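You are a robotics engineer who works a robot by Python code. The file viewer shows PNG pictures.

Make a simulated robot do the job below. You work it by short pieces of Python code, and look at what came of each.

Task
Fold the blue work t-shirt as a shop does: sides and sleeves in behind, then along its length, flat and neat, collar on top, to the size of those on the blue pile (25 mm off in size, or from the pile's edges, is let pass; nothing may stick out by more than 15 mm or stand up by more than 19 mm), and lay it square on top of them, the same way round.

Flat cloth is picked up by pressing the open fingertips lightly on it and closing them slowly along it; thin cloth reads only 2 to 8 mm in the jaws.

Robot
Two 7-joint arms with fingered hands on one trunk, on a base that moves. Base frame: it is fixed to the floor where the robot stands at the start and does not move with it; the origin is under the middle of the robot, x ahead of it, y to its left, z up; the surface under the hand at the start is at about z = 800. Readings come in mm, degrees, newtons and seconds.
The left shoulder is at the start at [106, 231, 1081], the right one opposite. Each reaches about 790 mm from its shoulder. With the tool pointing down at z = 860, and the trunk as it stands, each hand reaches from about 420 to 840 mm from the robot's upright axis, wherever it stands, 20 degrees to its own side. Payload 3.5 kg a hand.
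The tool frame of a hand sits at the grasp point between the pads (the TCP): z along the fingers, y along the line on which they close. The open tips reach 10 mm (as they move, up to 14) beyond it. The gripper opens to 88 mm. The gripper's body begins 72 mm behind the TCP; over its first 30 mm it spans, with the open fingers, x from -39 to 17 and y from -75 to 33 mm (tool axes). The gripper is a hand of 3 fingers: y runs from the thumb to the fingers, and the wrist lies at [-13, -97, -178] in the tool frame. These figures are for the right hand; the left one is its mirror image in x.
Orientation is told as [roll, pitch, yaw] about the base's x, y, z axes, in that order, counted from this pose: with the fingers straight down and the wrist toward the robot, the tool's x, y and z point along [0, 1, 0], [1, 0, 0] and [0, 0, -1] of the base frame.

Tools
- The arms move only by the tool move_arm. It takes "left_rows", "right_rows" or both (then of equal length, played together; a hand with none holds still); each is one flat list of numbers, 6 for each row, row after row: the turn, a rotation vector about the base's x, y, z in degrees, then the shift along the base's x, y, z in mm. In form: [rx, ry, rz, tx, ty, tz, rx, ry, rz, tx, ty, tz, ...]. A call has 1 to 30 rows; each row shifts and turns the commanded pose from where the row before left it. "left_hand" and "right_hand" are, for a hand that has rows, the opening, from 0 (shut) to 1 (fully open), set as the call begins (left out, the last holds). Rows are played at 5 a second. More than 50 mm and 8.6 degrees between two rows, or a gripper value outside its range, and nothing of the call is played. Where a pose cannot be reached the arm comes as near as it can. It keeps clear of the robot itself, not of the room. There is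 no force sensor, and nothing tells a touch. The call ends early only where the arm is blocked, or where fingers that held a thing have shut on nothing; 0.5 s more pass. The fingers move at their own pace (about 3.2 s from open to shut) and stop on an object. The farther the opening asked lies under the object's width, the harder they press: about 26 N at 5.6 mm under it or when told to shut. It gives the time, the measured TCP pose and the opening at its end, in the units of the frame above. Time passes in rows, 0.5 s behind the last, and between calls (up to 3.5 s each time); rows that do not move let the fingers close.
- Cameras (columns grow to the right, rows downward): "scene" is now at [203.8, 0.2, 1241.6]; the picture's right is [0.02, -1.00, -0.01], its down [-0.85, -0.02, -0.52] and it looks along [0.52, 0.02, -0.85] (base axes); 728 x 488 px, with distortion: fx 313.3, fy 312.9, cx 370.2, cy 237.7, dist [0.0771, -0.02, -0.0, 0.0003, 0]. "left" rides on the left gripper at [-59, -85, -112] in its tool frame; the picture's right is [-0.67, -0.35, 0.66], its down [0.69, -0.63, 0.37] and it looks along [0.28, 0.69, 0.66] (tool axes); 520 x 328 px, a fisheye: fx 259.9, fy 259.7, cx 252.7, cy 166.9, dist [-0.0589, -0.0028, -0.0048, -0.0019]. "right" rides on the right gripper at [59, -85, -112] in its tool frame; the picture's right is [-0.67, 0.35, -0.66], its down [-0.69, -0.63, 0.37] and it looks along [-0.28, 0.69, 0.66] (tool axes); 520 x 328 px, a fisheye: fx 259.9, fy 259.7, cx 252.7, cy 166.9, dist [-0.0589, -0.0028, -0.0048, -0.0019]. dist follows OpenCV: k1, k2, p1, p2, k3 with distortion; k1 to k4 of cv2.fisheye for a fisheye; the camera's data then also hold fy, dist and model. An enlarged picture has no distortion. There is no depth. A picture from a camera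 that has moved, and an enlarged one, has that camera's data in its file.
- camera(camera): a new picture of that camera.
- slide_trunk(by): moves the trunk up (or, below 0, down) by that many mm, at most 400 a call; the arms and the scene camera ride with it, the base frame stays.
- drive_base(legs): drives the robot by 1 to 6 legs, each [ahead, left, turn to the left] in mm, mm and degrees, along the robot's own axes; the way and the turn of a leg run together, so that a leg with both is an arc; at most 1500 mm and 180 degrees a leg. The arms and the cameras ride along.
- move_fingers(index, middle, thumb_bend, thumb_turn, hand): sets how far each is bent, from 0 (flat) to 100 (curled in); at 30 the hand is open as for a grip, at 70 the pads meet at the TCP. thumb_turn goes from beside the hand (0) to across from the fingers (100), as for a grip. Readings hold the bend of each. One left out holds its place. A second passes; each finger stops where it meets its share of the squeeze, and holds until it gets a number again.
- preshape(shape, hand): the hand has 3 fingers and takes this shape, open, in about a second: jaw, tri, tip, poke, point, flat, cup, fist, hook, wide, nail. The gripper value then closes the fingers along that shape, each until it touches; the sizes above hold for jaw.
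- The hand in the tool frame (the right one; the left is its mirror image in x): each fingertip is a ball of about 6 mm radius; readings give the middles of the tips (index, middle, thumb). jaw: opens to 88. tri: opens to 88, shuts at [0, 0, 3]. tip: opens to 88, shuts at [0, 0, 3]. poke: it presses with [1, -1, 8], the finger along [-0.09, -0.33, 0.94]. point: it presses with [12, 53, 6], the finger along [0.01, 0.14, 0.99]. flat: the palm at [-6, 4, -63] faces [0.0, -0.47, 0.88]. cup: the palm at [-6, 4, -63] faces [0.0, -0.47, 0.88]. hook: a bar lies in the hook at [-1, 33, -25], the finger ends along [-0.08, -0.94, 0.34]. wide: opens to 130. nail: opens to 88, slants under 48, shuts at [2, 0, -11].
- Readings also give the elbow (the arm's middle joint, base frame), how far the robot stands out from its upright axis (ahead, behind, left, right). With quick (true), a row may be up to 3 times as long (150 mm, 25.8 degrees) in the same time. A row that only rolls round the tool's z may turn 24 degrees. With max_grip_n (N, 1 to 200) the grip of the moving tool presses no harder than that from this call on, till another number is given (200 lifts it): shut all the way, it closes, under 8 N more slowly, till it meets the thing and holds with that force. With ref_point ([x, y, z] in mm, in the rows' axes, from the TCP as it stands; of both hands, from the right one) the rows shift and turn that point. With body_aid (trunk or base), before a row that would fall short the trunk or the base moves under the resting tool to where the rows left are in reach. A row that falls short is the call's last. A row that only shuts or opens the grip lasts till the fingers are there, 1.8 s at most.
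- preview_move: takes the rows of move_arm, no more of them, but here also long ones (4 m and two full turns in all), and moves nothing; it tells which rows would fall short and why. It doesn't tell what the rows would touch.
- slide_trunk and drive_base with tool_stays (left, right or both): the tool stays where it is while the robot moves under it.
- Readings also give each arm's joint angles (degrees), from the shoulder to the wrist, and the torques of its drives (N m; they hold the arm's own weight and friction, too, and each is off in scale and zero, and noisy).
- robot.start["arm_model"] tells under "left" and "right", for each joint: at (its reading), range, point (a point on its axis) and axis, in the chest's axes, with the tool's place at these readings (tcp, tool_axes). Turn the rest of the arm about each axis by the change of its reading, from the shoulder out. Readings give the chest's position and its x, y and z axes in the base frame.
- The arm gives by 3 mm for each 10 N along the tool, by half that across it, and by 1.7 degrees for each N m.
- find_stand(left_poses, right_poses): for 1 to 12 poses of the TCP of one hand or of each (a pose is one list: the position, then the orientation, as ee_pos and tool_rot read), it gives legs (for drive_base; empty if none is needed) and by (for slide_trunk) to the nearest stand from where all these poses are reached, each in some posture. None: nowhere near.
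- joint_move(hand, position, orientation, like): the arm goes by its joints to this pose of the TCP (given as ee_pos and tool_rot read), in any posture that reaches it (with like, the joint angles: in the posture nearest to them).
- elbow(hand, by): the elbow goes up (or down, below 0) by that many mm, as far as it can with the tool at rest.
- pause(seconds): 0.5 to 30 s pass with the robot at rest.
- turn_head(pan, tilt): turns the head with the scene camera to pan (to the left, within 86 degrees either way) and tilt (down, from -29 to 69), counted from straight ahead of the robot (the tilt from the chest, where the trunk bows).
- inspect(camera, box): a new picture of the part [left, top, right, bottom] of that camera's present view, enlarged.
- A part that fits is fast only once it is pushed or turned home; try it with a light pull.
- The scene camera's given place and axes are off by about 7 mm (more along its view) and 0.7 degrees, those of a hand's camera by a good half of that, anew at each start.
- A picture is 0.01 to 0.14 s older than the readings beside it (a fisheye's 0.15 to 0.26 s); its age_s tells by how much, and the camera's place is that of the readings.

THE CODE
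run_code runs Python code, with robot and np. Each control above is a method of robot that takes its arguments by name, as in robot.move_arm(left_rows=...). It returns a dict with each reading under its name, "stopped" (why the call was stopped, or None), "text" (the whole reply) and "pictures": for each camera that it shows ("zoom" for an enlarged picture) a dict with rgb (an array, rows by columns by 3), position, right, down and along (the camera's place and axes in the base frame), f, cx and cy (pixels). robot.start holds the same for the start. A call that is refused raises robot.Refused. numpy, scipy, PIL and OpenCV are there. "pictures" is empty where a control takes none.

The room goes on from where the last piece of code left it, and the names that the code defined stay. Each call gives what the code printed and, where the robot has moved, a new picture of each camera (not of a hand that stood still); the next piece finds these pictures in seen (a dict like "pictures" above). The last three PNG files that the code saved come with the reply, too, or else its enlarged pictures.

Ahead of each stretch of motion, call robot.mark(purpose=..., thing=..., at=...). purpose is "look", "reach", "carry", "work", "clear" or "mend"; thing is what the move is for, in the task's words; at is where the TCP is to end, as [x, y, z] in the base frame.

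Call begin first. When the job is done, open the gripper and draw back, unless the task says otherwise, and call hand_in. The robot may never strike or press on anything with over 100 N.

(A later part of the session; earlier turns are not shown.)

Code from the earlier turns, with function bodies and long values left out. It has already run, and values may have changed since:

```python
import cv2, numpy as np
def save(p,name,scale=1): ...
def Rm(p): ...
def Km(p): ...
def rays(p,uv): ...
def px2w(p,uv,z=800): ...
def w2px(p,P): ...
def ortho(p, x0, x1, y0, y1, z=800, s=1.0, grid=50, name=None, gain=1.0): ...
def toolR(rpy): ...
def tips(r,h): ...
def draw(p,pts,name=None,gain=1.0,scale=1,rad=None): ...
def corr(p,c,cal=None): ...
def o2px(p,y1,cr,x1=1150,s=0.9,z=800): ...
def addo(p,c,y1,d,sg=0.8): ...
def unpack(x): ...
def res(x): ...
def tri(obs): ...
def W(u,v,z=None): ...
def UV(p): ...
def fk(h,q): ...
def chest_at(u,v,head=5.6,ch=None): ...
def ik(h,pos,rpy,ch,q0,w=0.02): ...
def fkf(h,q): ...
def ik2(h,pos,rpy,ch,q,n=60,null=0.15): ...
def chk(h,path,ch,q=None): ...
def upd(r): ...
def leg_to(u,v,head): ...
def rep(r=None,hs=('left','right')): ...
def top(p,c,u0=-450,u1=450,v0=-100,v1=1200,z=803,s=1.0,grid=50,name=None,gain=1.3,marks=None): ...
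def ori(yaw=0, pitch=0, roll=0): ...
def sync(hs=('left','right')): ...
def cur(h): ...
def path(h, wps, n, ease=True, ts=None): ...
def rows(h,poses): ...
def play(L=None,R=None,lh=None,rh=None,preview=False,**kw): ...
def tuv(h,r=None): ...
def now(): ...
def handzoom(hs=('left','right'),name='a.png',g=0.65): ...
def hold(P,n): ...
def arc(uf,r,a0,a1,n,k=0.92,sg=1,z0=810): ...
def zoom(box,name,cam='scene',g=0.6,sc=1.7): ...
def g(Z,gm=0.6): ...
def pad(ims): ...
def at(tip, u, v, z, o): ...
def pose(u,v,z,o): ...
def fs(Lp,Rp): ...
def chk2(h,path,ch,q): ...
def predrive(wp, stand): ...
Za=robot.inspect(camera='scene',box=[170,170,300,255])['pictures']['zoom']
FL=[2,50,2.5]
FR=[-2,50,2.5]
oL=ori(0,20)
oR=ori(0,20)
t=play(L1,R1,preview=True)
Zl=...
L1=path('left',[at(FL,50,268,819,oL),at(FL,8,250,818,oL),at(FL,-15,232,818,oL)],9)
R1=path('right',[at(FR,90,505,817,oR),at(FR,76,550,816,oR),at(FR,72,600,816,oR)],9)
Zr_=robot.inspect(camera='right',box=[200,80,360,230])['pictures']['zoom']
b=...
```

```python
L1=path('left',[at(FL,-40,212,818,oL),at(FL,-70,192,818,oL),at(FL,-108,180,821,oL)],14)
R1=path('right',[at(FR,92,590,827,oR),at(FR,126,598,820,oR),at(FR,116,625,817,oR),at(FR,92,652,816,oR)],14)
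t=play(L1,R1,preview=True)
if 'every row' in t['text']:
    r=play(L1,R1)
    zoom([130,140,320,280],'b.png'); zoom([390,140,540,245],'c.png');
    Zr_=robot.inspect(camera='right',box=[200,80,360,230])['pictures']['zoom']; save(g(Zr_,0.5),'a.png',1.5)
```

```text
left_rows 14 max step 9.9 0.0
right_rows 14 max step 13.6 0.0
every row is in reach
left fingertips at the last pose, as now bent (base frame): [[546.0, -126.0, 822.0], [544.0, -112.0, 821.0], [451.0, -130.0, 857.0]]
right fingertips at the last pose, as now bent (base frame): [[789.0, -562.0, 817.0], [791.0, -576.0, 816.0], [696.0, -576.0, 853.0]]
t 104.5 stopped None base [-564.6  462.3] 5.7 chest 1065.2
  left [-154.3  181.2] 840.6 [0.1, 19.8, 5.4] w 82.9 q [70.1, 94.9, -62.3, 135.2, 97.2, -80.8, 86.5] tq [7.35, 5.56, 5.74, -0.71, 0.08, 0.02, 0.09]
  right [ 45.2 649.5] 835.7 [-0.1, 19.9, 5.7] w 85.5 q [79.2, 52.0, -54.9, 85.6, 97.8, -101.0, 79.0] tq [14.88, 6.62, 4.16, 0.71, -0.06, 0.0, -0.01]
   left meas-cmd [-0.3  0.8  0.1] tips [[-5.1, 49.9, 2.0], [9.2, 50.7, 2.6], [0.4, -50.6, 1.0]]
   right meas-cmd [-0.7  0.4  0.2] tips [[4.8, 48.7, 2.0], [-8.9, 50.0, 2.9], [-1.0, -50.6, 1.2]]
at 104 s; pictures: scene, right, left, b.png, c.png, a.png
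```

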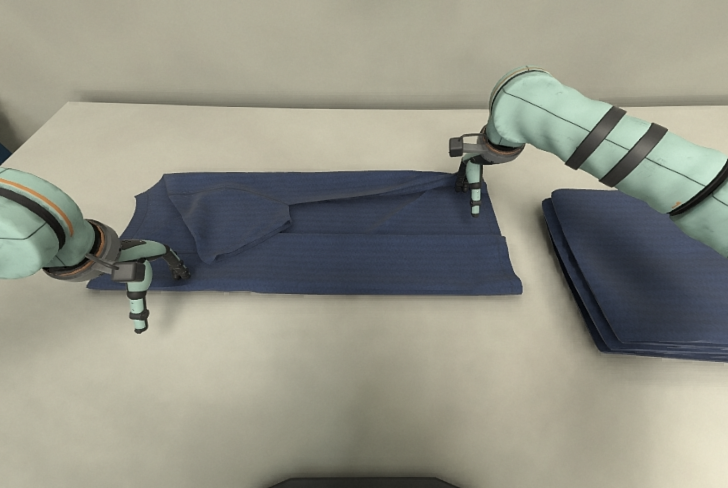

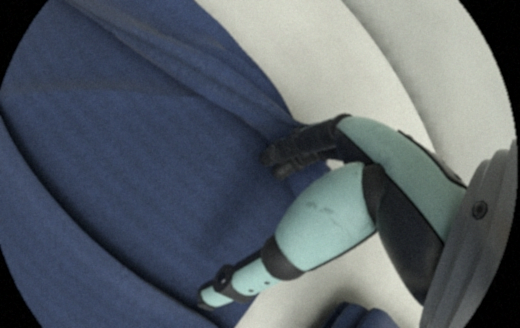

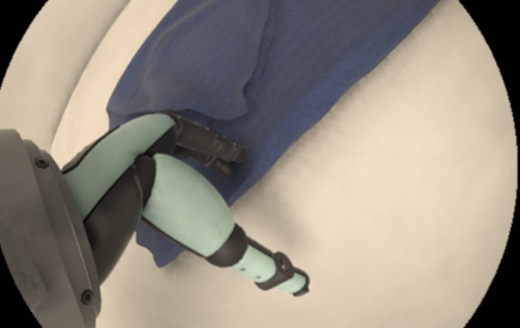

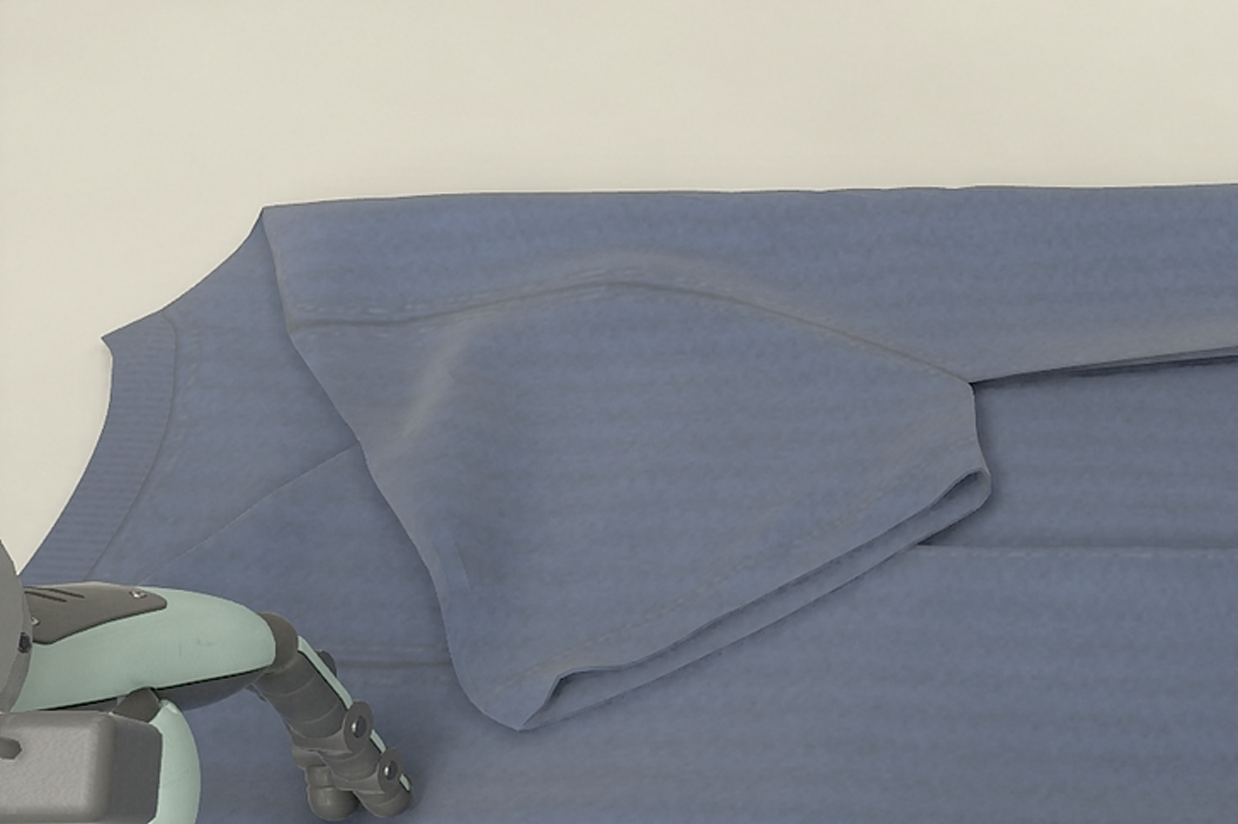

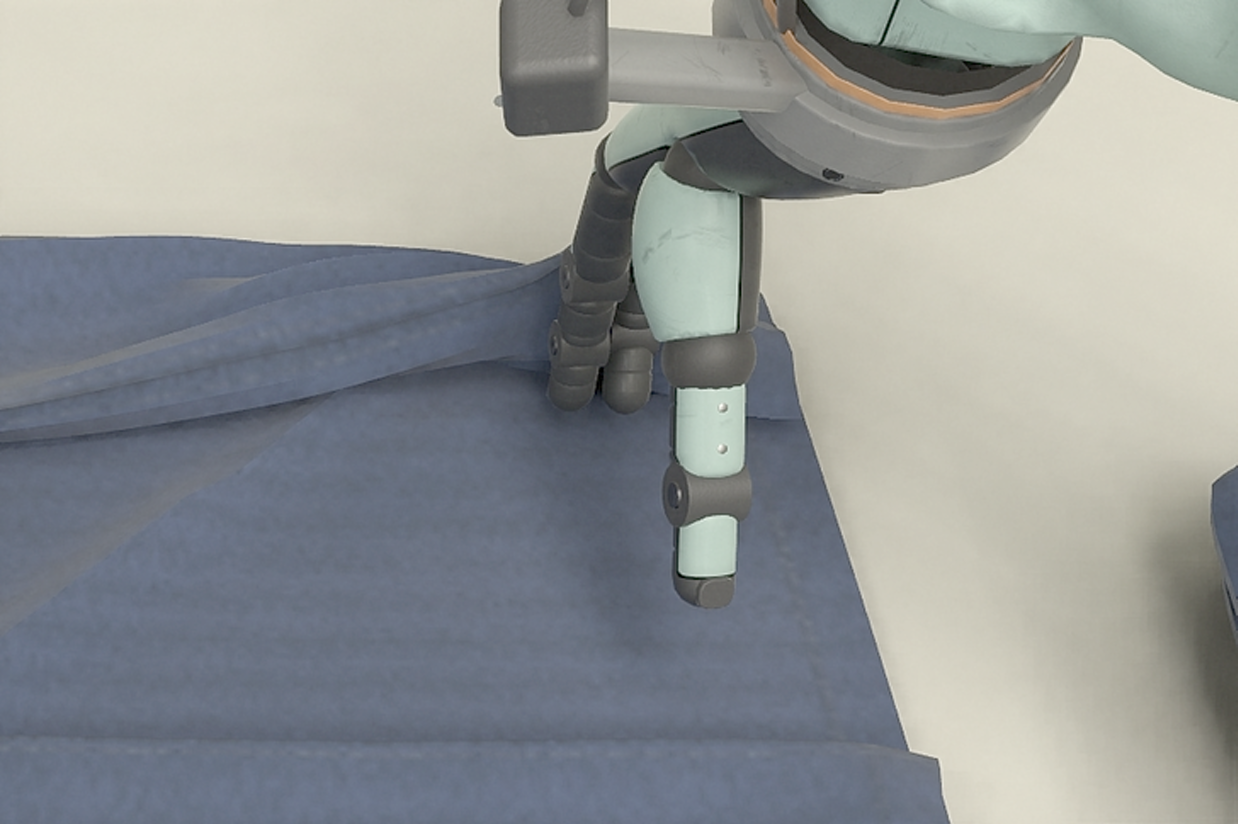

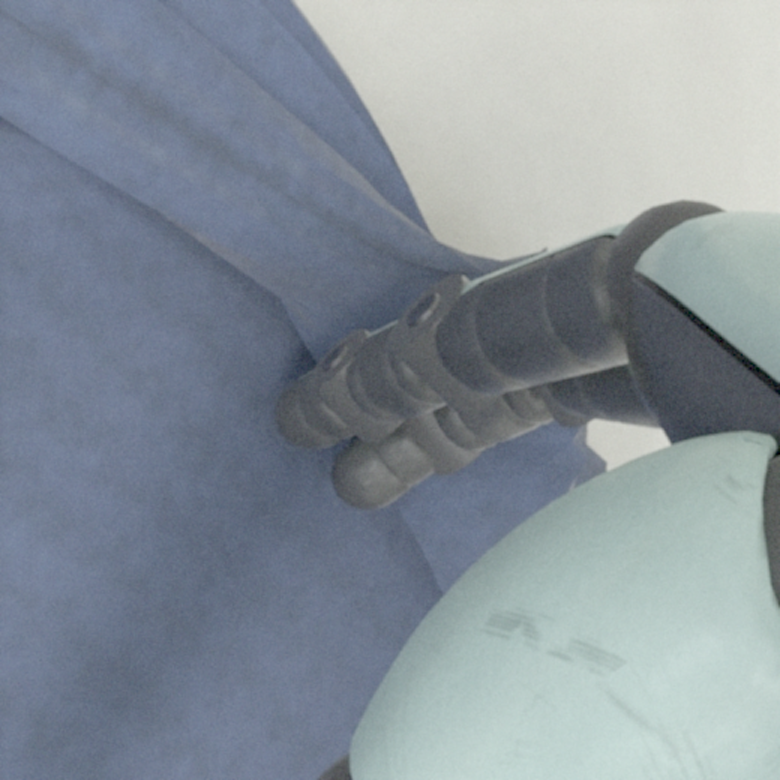

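```python
robot.mark(purpose='mend',thing='far hem corner of the blue work t-shirt',at=W(120,640,915).tolist())
c=cur('right'); cl=cur('left')
L1=path('left',[(cl[0],cl[1]+10,880,None),(-130,330,930,ori(0,5))],10)
R1=path('right',[(c[0]-4,c[1],875,None),(120,650,915,ori(0,15))],10)
t=play(L1,R1,preview=True)
if 'every row' in t['text']:
    r=play(L1,R1)
    Zb=zoom([400,140,520,220],'c.png'); Rs=seen['right']
```

```text
left_rows 10 max step 25.2 2.4
right_rows 10 max step 17.6 0.9
every row is in reach
left fingertips at the last pose, as now bent (base frame): [[587.0, -271.0, 924.0], [586.0, -257.0, 923.0], [487.0, -275.0, 933.0]]
right fingertips at the last pose, as now bent (base frame): [[864.0, -555.0, 901.0], [866.0, -569.0, 900.0], [768.0, -570.0, 928.0]]
t 107.0 stopped None base [-564.6  462.3] 5.7 chest 1065.1
  left [-130.3  329.3] 930.4 [0.3, 4.8, 5.7] w 82.9 q [97.0, 68.8, -66.0, 139.2, 104.3, -110.1, 128.1] tq [9.09, 3.39, 6.01, -1.39, -0.28, -0.03, 0.1]
  right [119.5 649.7] 915.7 [0.1, 15.1, 5.8] w 85.5 q [90.8, 45.3, -52.5, 64.9, 98.2, -102.5, 67.6] tq [15.63, 7.37, 3.63, 1.15, -0.21, 0.24, 0.04]
   left meas-cmd [-0.3  0.7  0.4] tips [[-5.1, 49.9, 2.0], [9.2, 50.7, 2.6], [0.4, -50.6, 1.0]]
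   right meas-cmd [-0.6  0.3  0.7] tips [[4.8, 48.7, 2.0], [-8.9, 50.0, 2.9], [-1.0, -50.6, 1.2]]
at 107 s; pictures: scene, right, left, c.png
```

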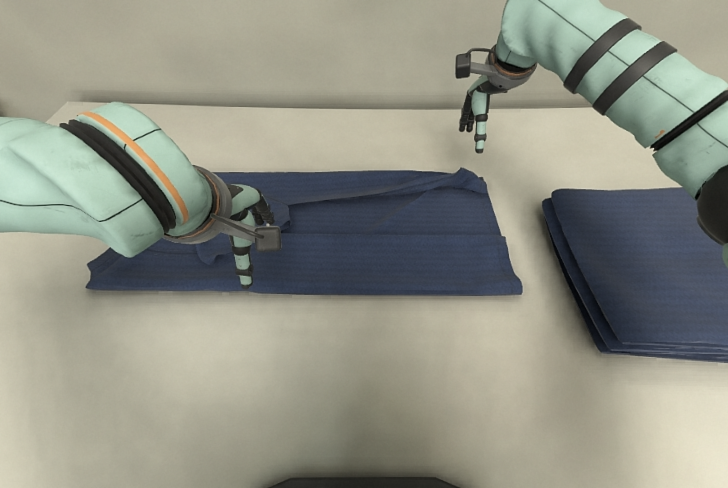

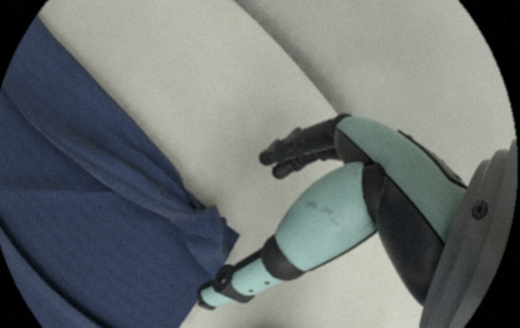

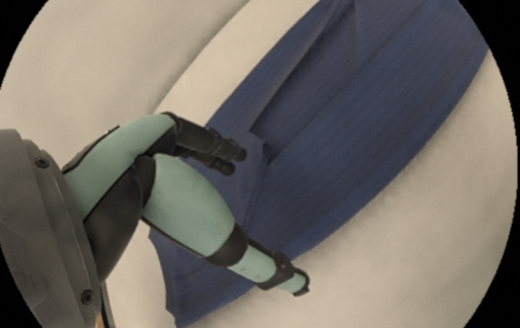

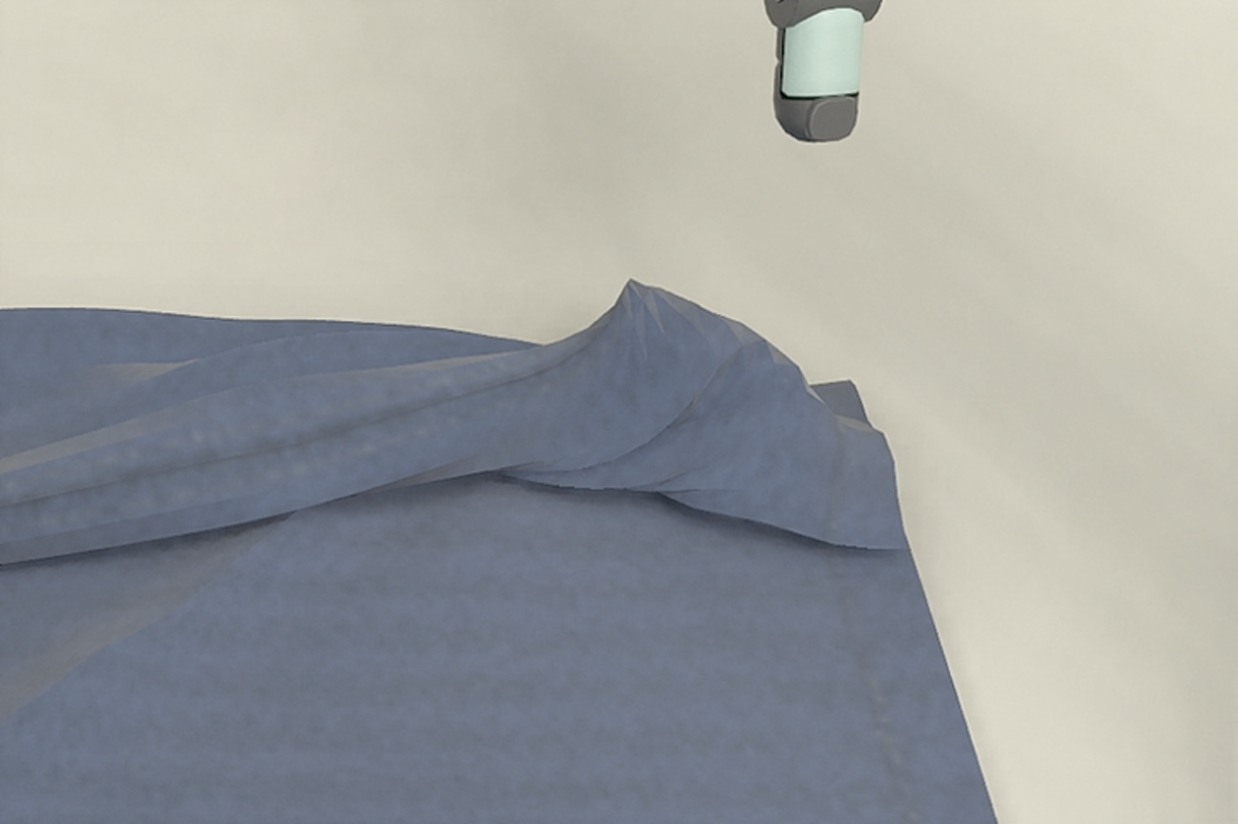

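```python
Zr_=robot.inspect(camera='right',box=[150,175,255,290])['pictures']['zoom']; save(g(Zr_,0.5),'a.png',2)
b=np.hstack([top(seen['scene'],'scene',10,200,480,730,z=815,s=2.5,grid=20,gain=1.6),top(seen['right'],'right',10,200,480,730,z=815,s=2.5,grid=20,gain=1.9)]); save(b,'b.png')
```

```text
at 107 s; pictures: a.png, b.png
```

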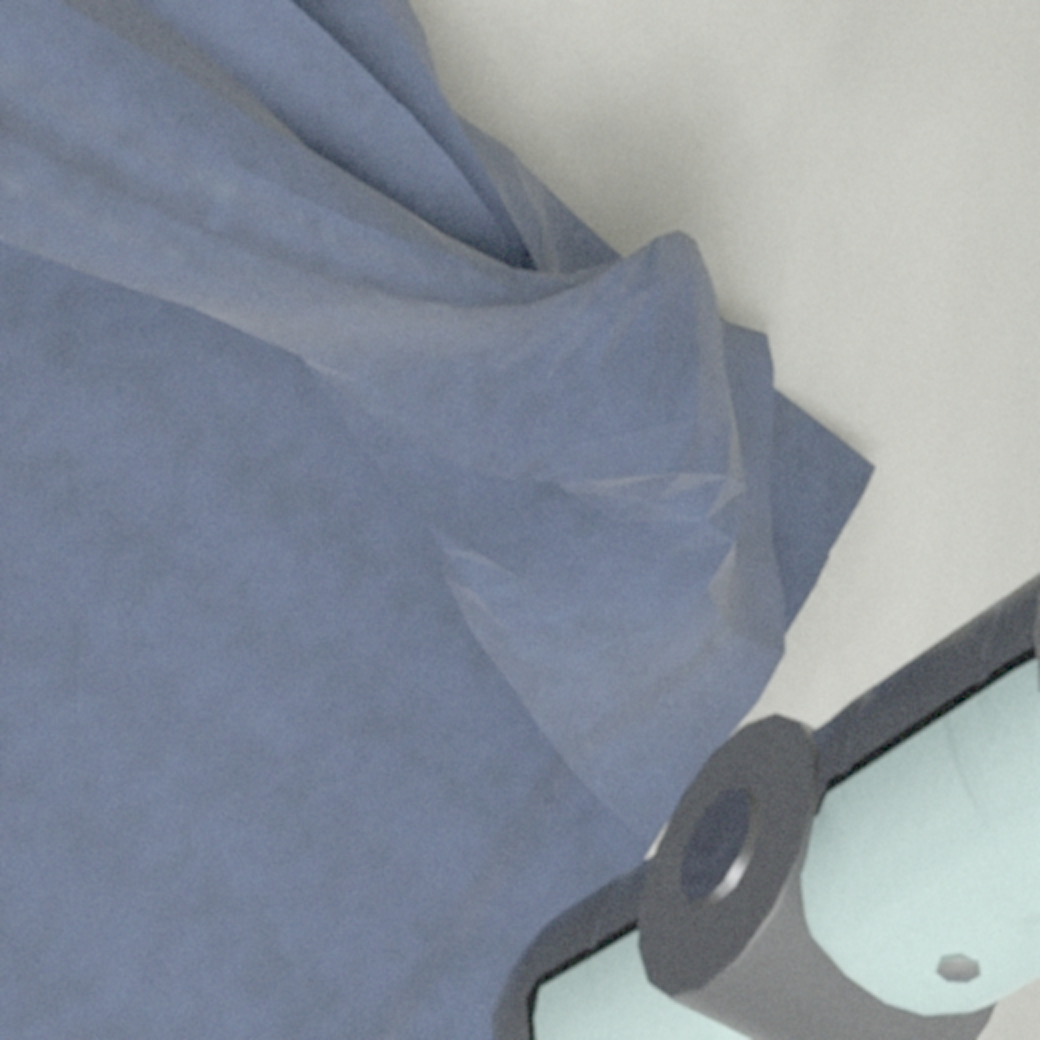

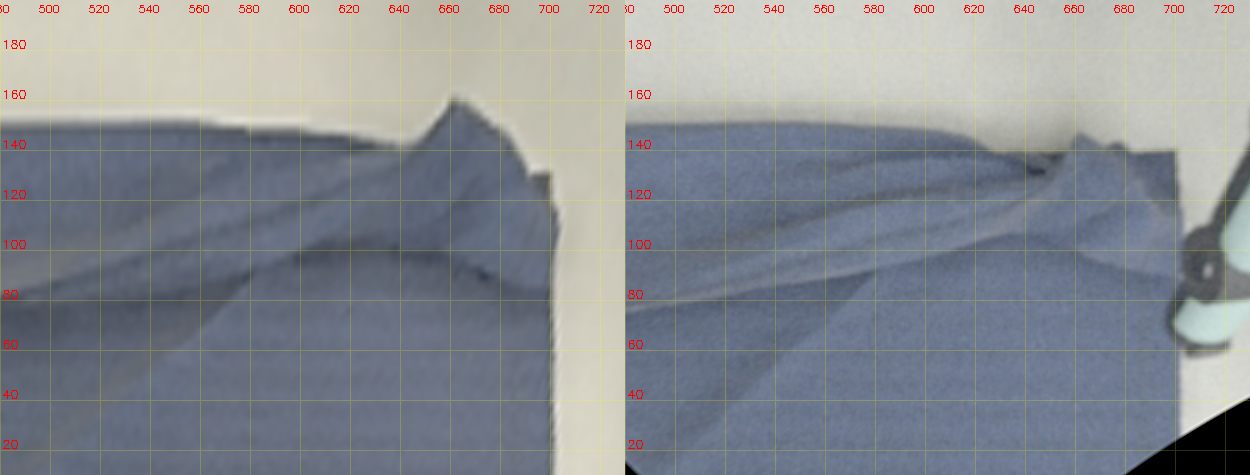

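```python
robot.mark(purpose='mend',thing='far hem corner of the blue work t-shirt',at=W(*at(FR,30,694,817,oR)[:3]).tolist())
R1=path('right',[at(FR,176,646,850,oR),at(FR,172,647,821,oR),at(FR,135,656,820,oR),at(FR,95,672,817,oR),at(FR,60,685,815.5,oR),at(FR,25,694,817,oR)],22,ts=[.16,.3,.48,.68,.85,1])
t=play(None,R1,preview=True)
if 'every row' in t['text']:
    r=play(None,R1)
    zoom([360,140,540,260],'c.png'); Zr_=robot.inspect(camera='right',box=[150,30,380,230])['pictures']['zoom']; save(g(Zr_,0.5),'a.png',1.5)
```

```text
right_rows 22 max step 14.9 1.3
every row is in reach
right fingertips at the last pose, as now bent (base frame): [[726.0, -611.0, 818.0], [728.0, -625.0, 817.0], [633.0, -625.0, 853.0]]
t 111.7 stopped None base [-564.6  462.3] 5.7 chest 1065.2
  right [-21.7 692. ] 837.2 [0.1, 19.8, 5.9] w 85.5 q [71.9, 66.0, -52.7, 105.3, 100.1, -99.6, 84.2] tq [12.17, 8.36, 4.28, 0.41, -0.07, 0.01, 0.01]
   right meas-cmd [-0.6 -0.   0.7] tips [[4.8, 48.7, 2.0], [-8.9, 50.0, 2.9], [-1.0, -50.6, 1.2]]
at 112 s; pictures: scene, right, c.png, a.png
```

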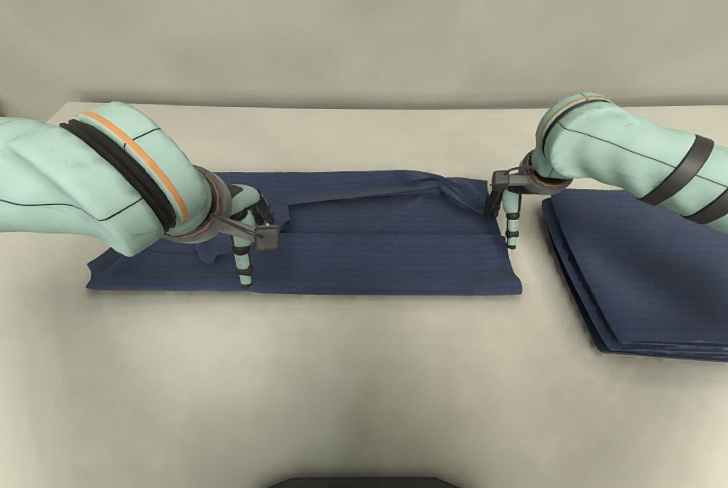

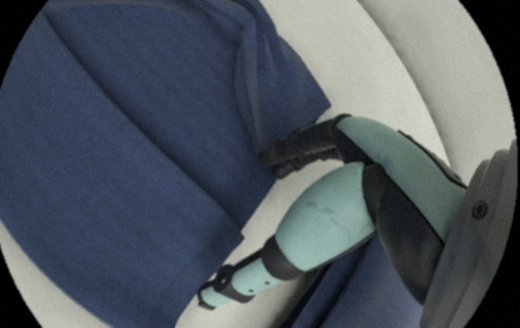

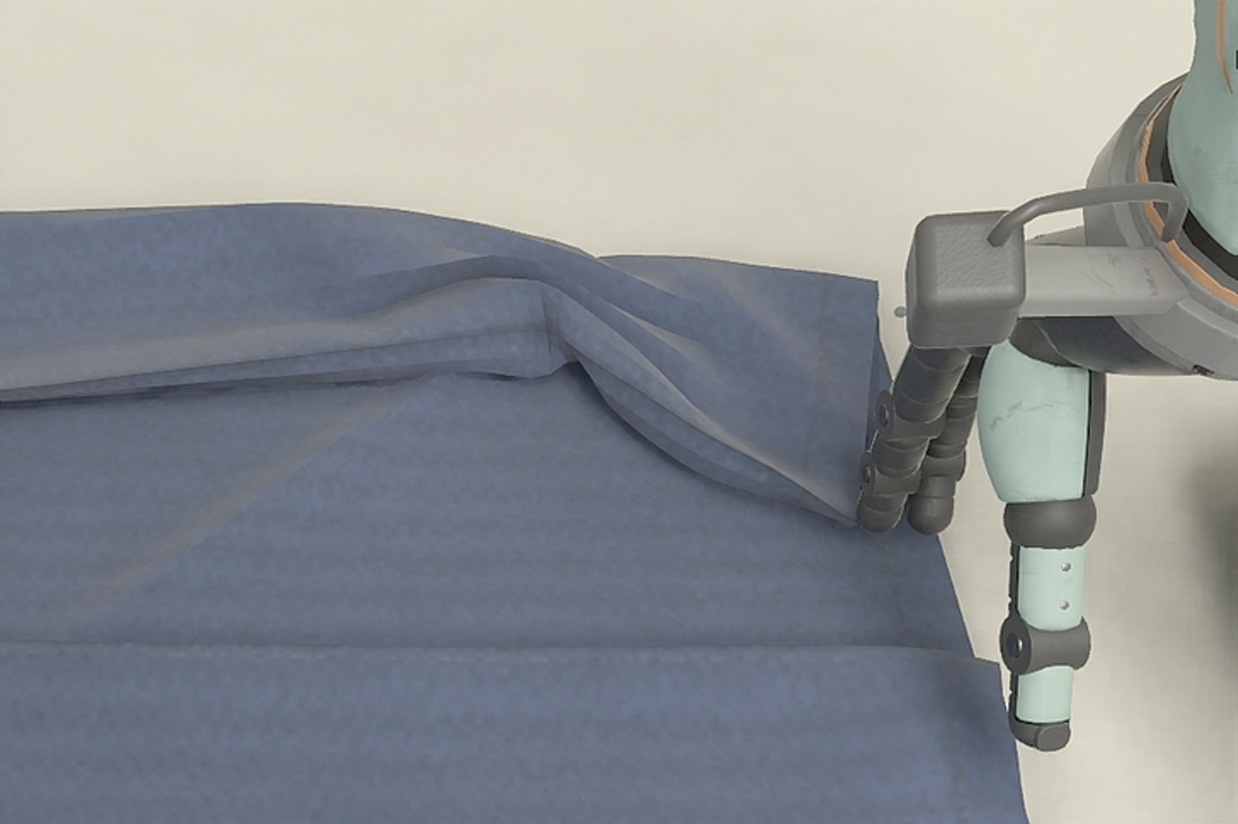

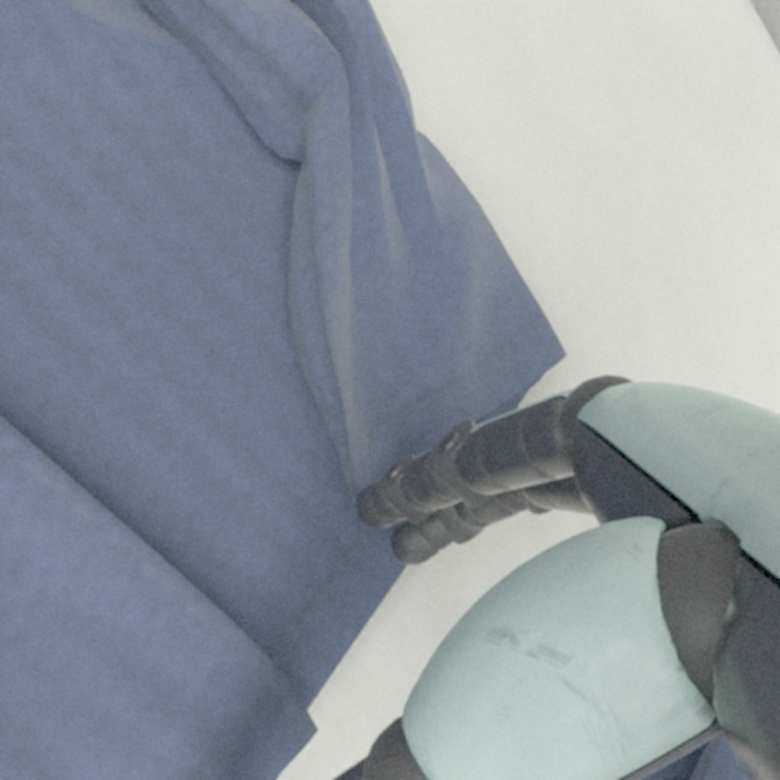

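```python
b=np.hstack([top(seen['scene'],'scene',0,190,480,730,z=812,s=2.5,grid=20,gain=1.6),top(seen['right'],'right',0,190,480,730,z=812,s=2.5,grid=20,gain=1.9)]); save(b,'b.png')
robot.mark(purpose='mend',thing='far flap of the blue work t-shirt',at=W(*at(FR,80,706,811,oR)[:3]).tolist())
L1=path('left',[at(FL,68,287,860,oL),at(FL,72,286,822,oL)],12)
R1=path('right',[at(FR,28,694,836,oR),at(FR,60,670,838,oR),at(FR,64,668,822,oR)],12)
t=play(L1,R1,preview=True)
```

```text
left_rows 12 max step 24.4 2.0
right_rows 12 max step 10.7 0.0
every row is in reach
left fingertips at the last pose, as now bent (base frame): [[735.0, -214.0, 823.0], [733.0, -200.0, 822.0], [640.0, -218.0, 858.0]]
right fingertips at the last pose, as now bent (base frame): [[762.0, -581.0, 823.0], [764.0, -595.0, 822.0], [669.0, -595.0, 859.0]]
at 112 s; pictures: scene, b.png
```

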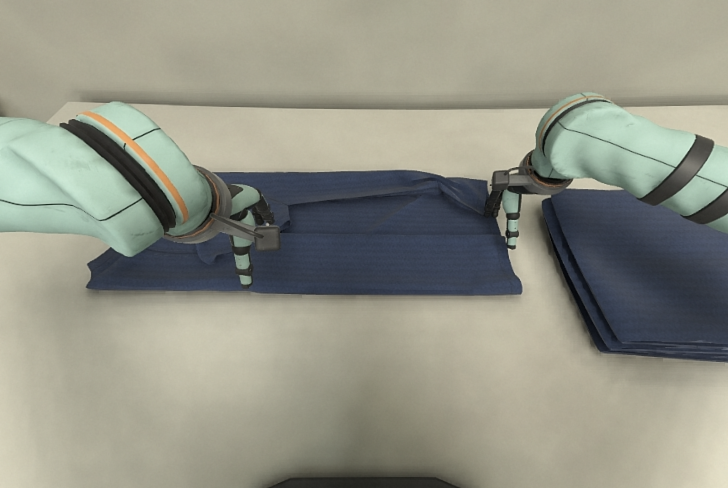

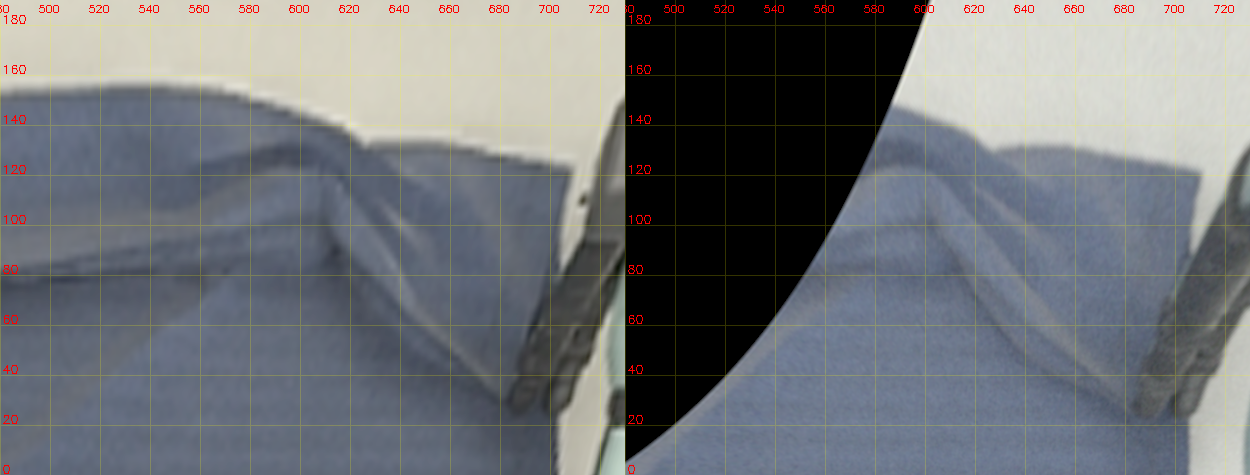

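```python
L1=path('left',[at(FL,68,287,860,oL),at(FL,72,286,824,oL),at(FL,72,286,812.5,oL)],14,ts=[.6,.85,1])
R1=path('right',[at(FR,27,694,834,oR),at(FR,50,680,835,oR),at(FR,53,679,822,oR),at(FR,53,679,809.5,oR)],14,ts=[.3,.6,.8,1])
r=play(L1,R1); print(tips(r,'left')[:,2],tips(r,'right')[:,2])
zoom([360,140,540,260],'c.png'); zoom([130,140,320,280],'b.png');
```

```text
t 114.7 stopped None base [-564.6  462.3] 5.7 chest 1065.2
  left [ 25.5 287.8] 832.2 [0.0, 19.9, 5.7] w 82.8 q [83.3, 55.5, -63.8, 91.4, 99.1, -95.3, 83.0] tq [12.6, 4.6, 6.96, 0.31, -0.01, 0.17, 0.11]
  right [  6.1 676.6] 830.6 [0.1, 19.8, 5.9] w 85.3 q [74.3, 60.4, -54.1, 97.7, 98.4, -99.6, 82.0] tq [11.73, 7.36, 4.1, 0.69, -0.19, 0.15, 0.0]
   left meas-cmd [-0.4  0.2  0.2] tips [[-5.1, 49.9, 2.0], [9.2, 50.7, 2.6], [0.4, -50.6, 1.0]]
   right meas-cmd [-0.8  0.3  1.6] tips [[4.8, 48.7, 2.0], [-8.9, 50.0, 2.9], [-1.0, -50.6, 1.2]]
[813.3 812.5 848.5] [812.2 810.9 846.6]
at 115 s; pictures: scene, right, left, c.png, b.png
```

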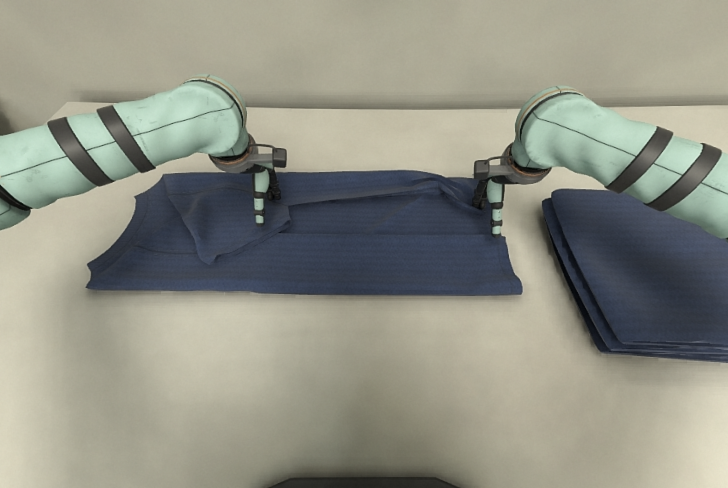

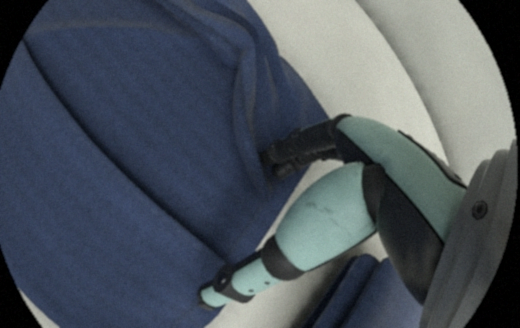

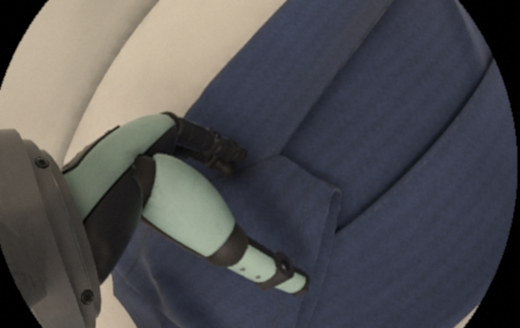

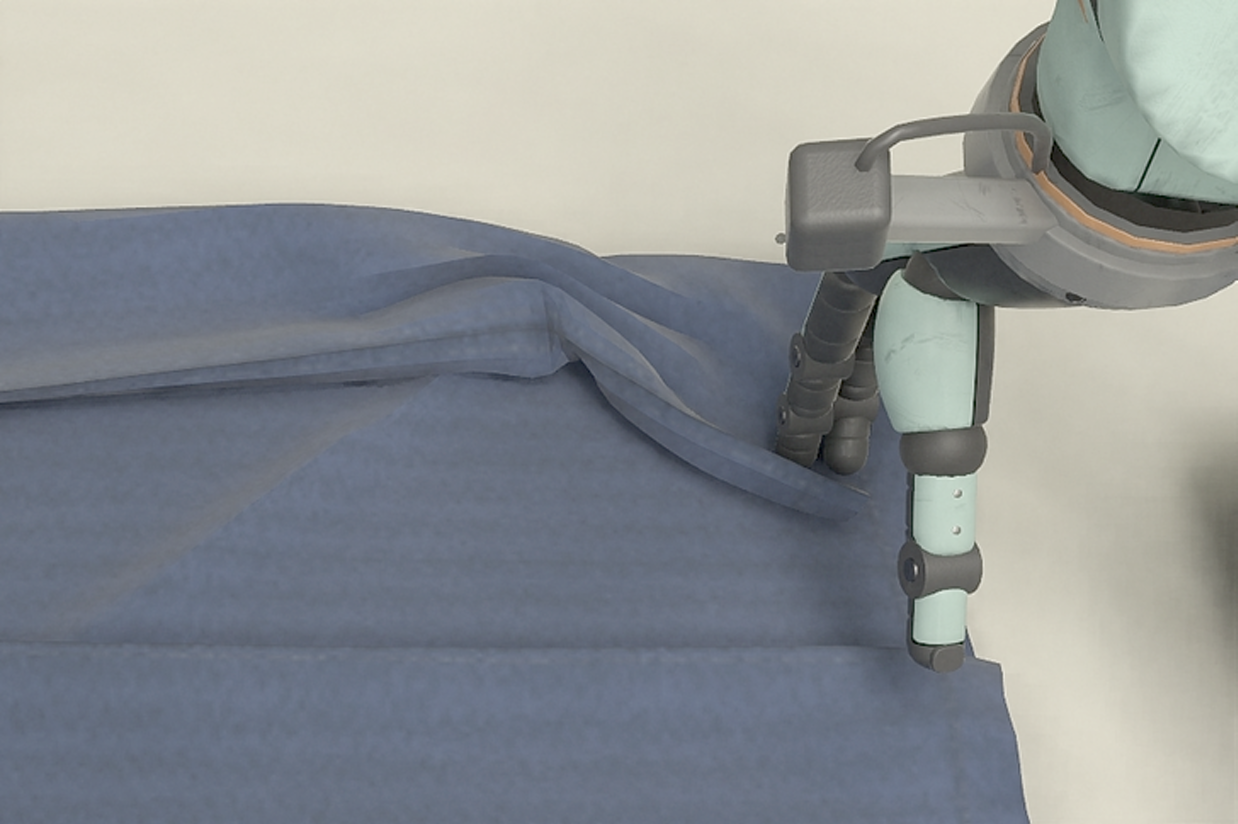

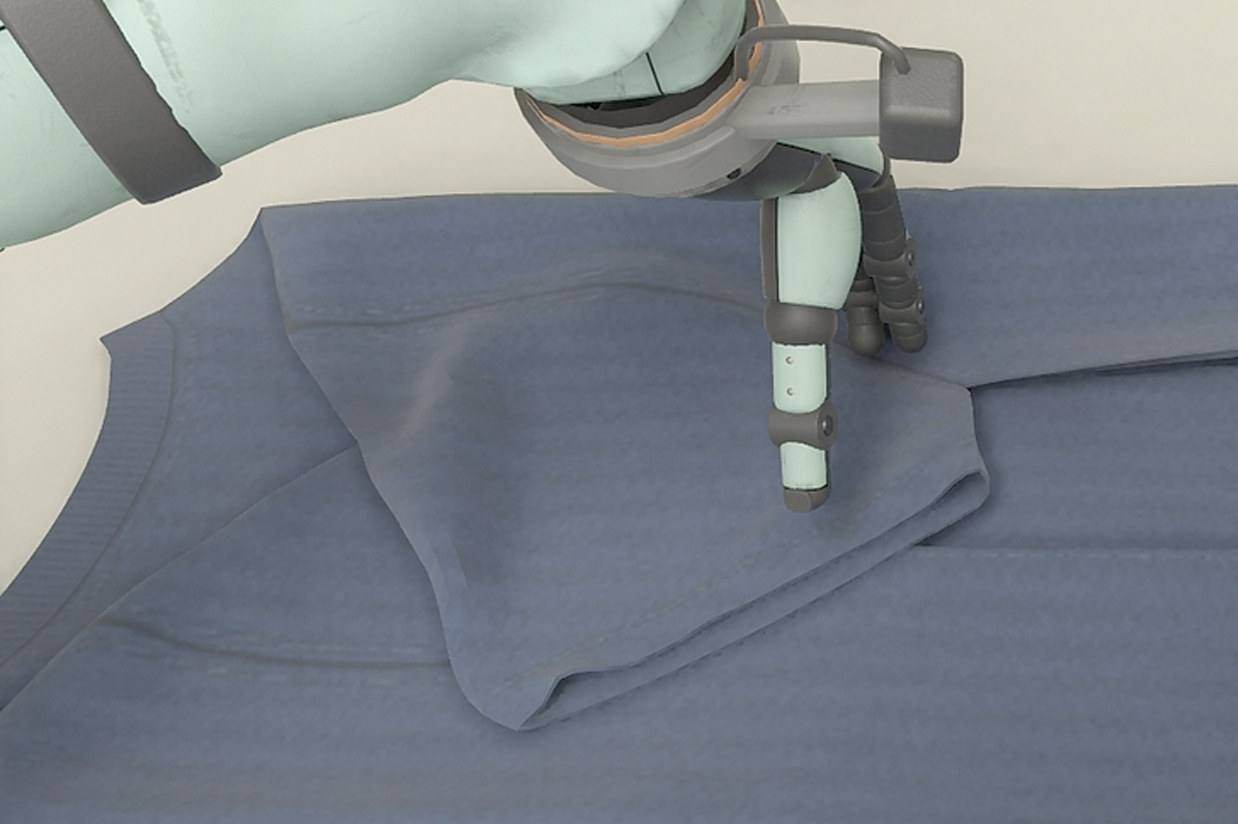

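```python
L1=path('left',[at(FL,72,286,809.5,oL),at(FL,68,270,809.5,oL)],8,ts=[.25,1],ease=False)
R1=path('right',[at(FR,53,679,809.5,oR),at(FR,71,703,809.5,oR)],8,ts=[.25,1],ease=False)
r=play(L1,R1)
zoom([360,140,540,260],'c.png'); top(seen['scene'],'scene',-220,280,-60,800,z=808,s=1.4,name='a.png',gain=1.6);
```

```text
t 116.8 stopped None base [-564.6  462.3] 5.7 chest 1065.2
  left [ 22.  271.9] 830.2 [-0.1, 19.7, 5.6] w 81.6 q [81.8, 57.9, -63.1, 92.8, 98.9, -94.2, 81.4] tq [11.94, 5.2, 5.99, -0.54, -0.02, -0.29, 0.11]
  right [ 23.8 700.4] 830.2 [0.1, 19.8, 5.9] w 85.6 q [73.7, 60.7, -52.6, 92.4, 98.4, -97.9, 75.3] tq [11.7, 9.32, 3.79, 0.43, -0.44, -0.1, 0.01]
   left meas-cmd [0.1 0.1 1.2] tips [[-5.1, 49.9, 2.0], [9.2, 50.7, 2.6], [0.4, -50.6, 1.0]]
   right meas-cmd [-1.2  0.5  1.2] tips [[4.8, 48.7, 2.0], [-9.8, 50.5, 3.3], [-1.0, -50.6, 1.2]]
at 117 s; pictures: scene, right, left, c.png, a.png
```

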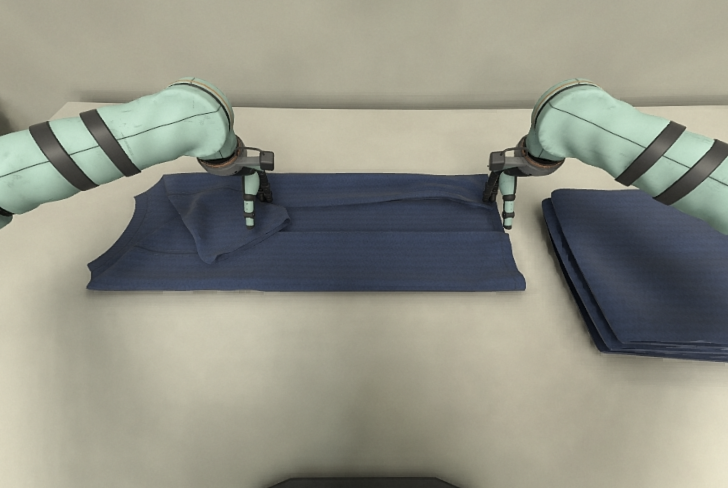

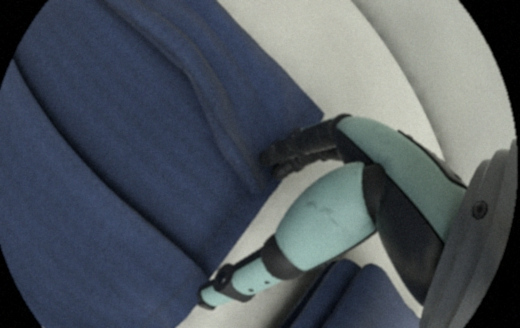

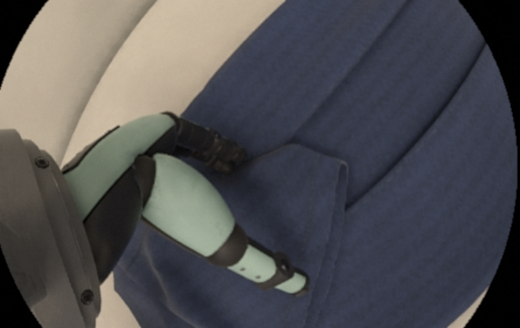

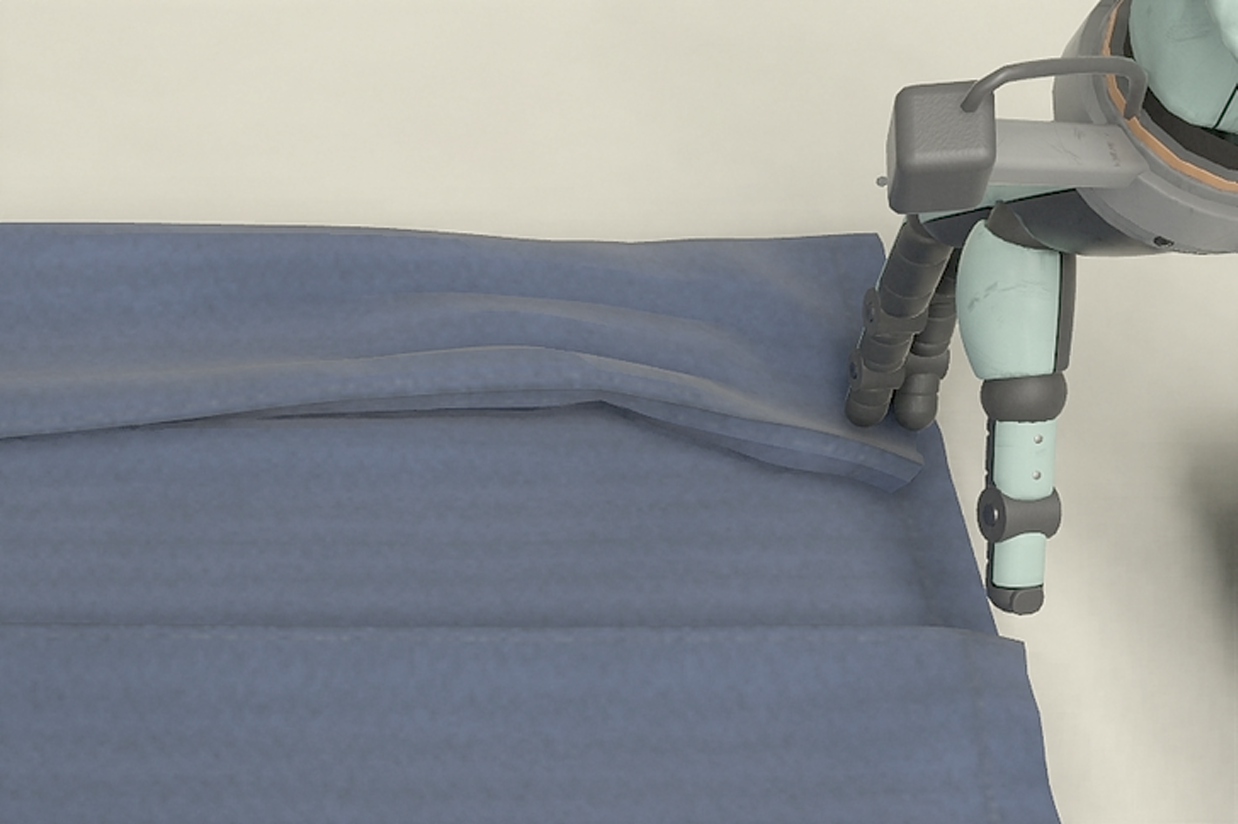

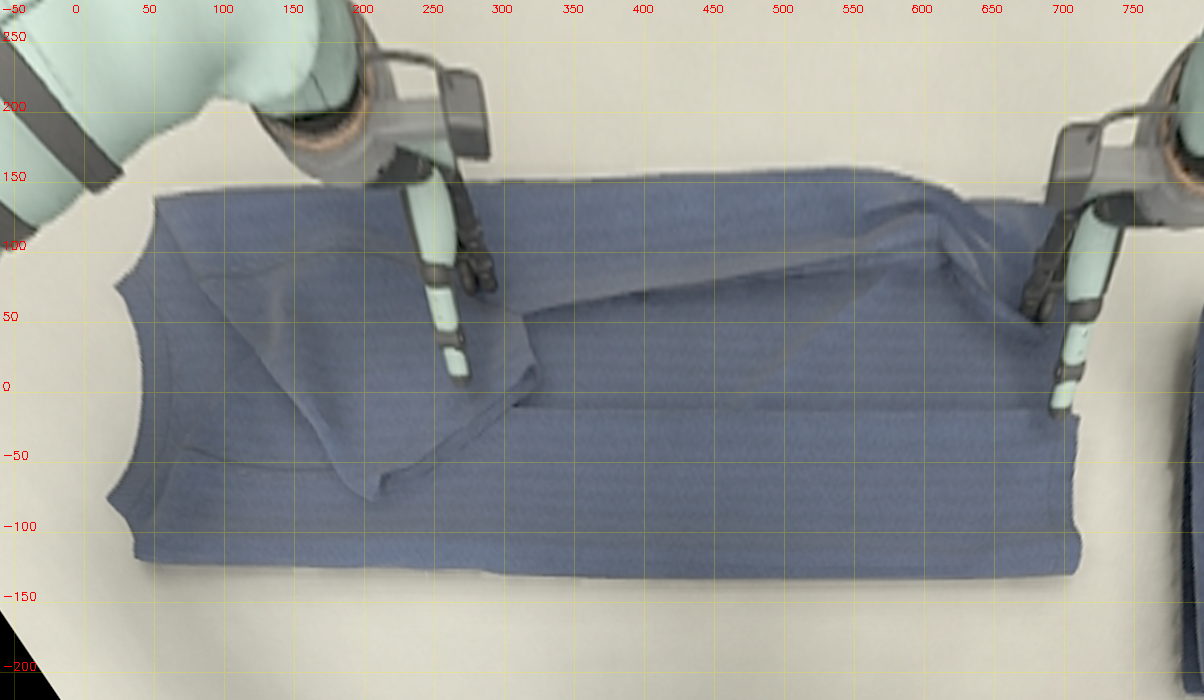

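```python
def cam(c='scene'): return robot.camera(camera=c)['pictures'][c]
top(cam(),'scene',-220,280,-60,800,z=808,s=1.4,name='a.png',gain=1.6)
Zr_=robot.inspect(camera='right',box=[90,0,350,240])['pictures']['zoom']; save(g(Zr_,0.5),'b.png',1.8)
```

```text
at 120 s; pictures: a.png, b.png
```

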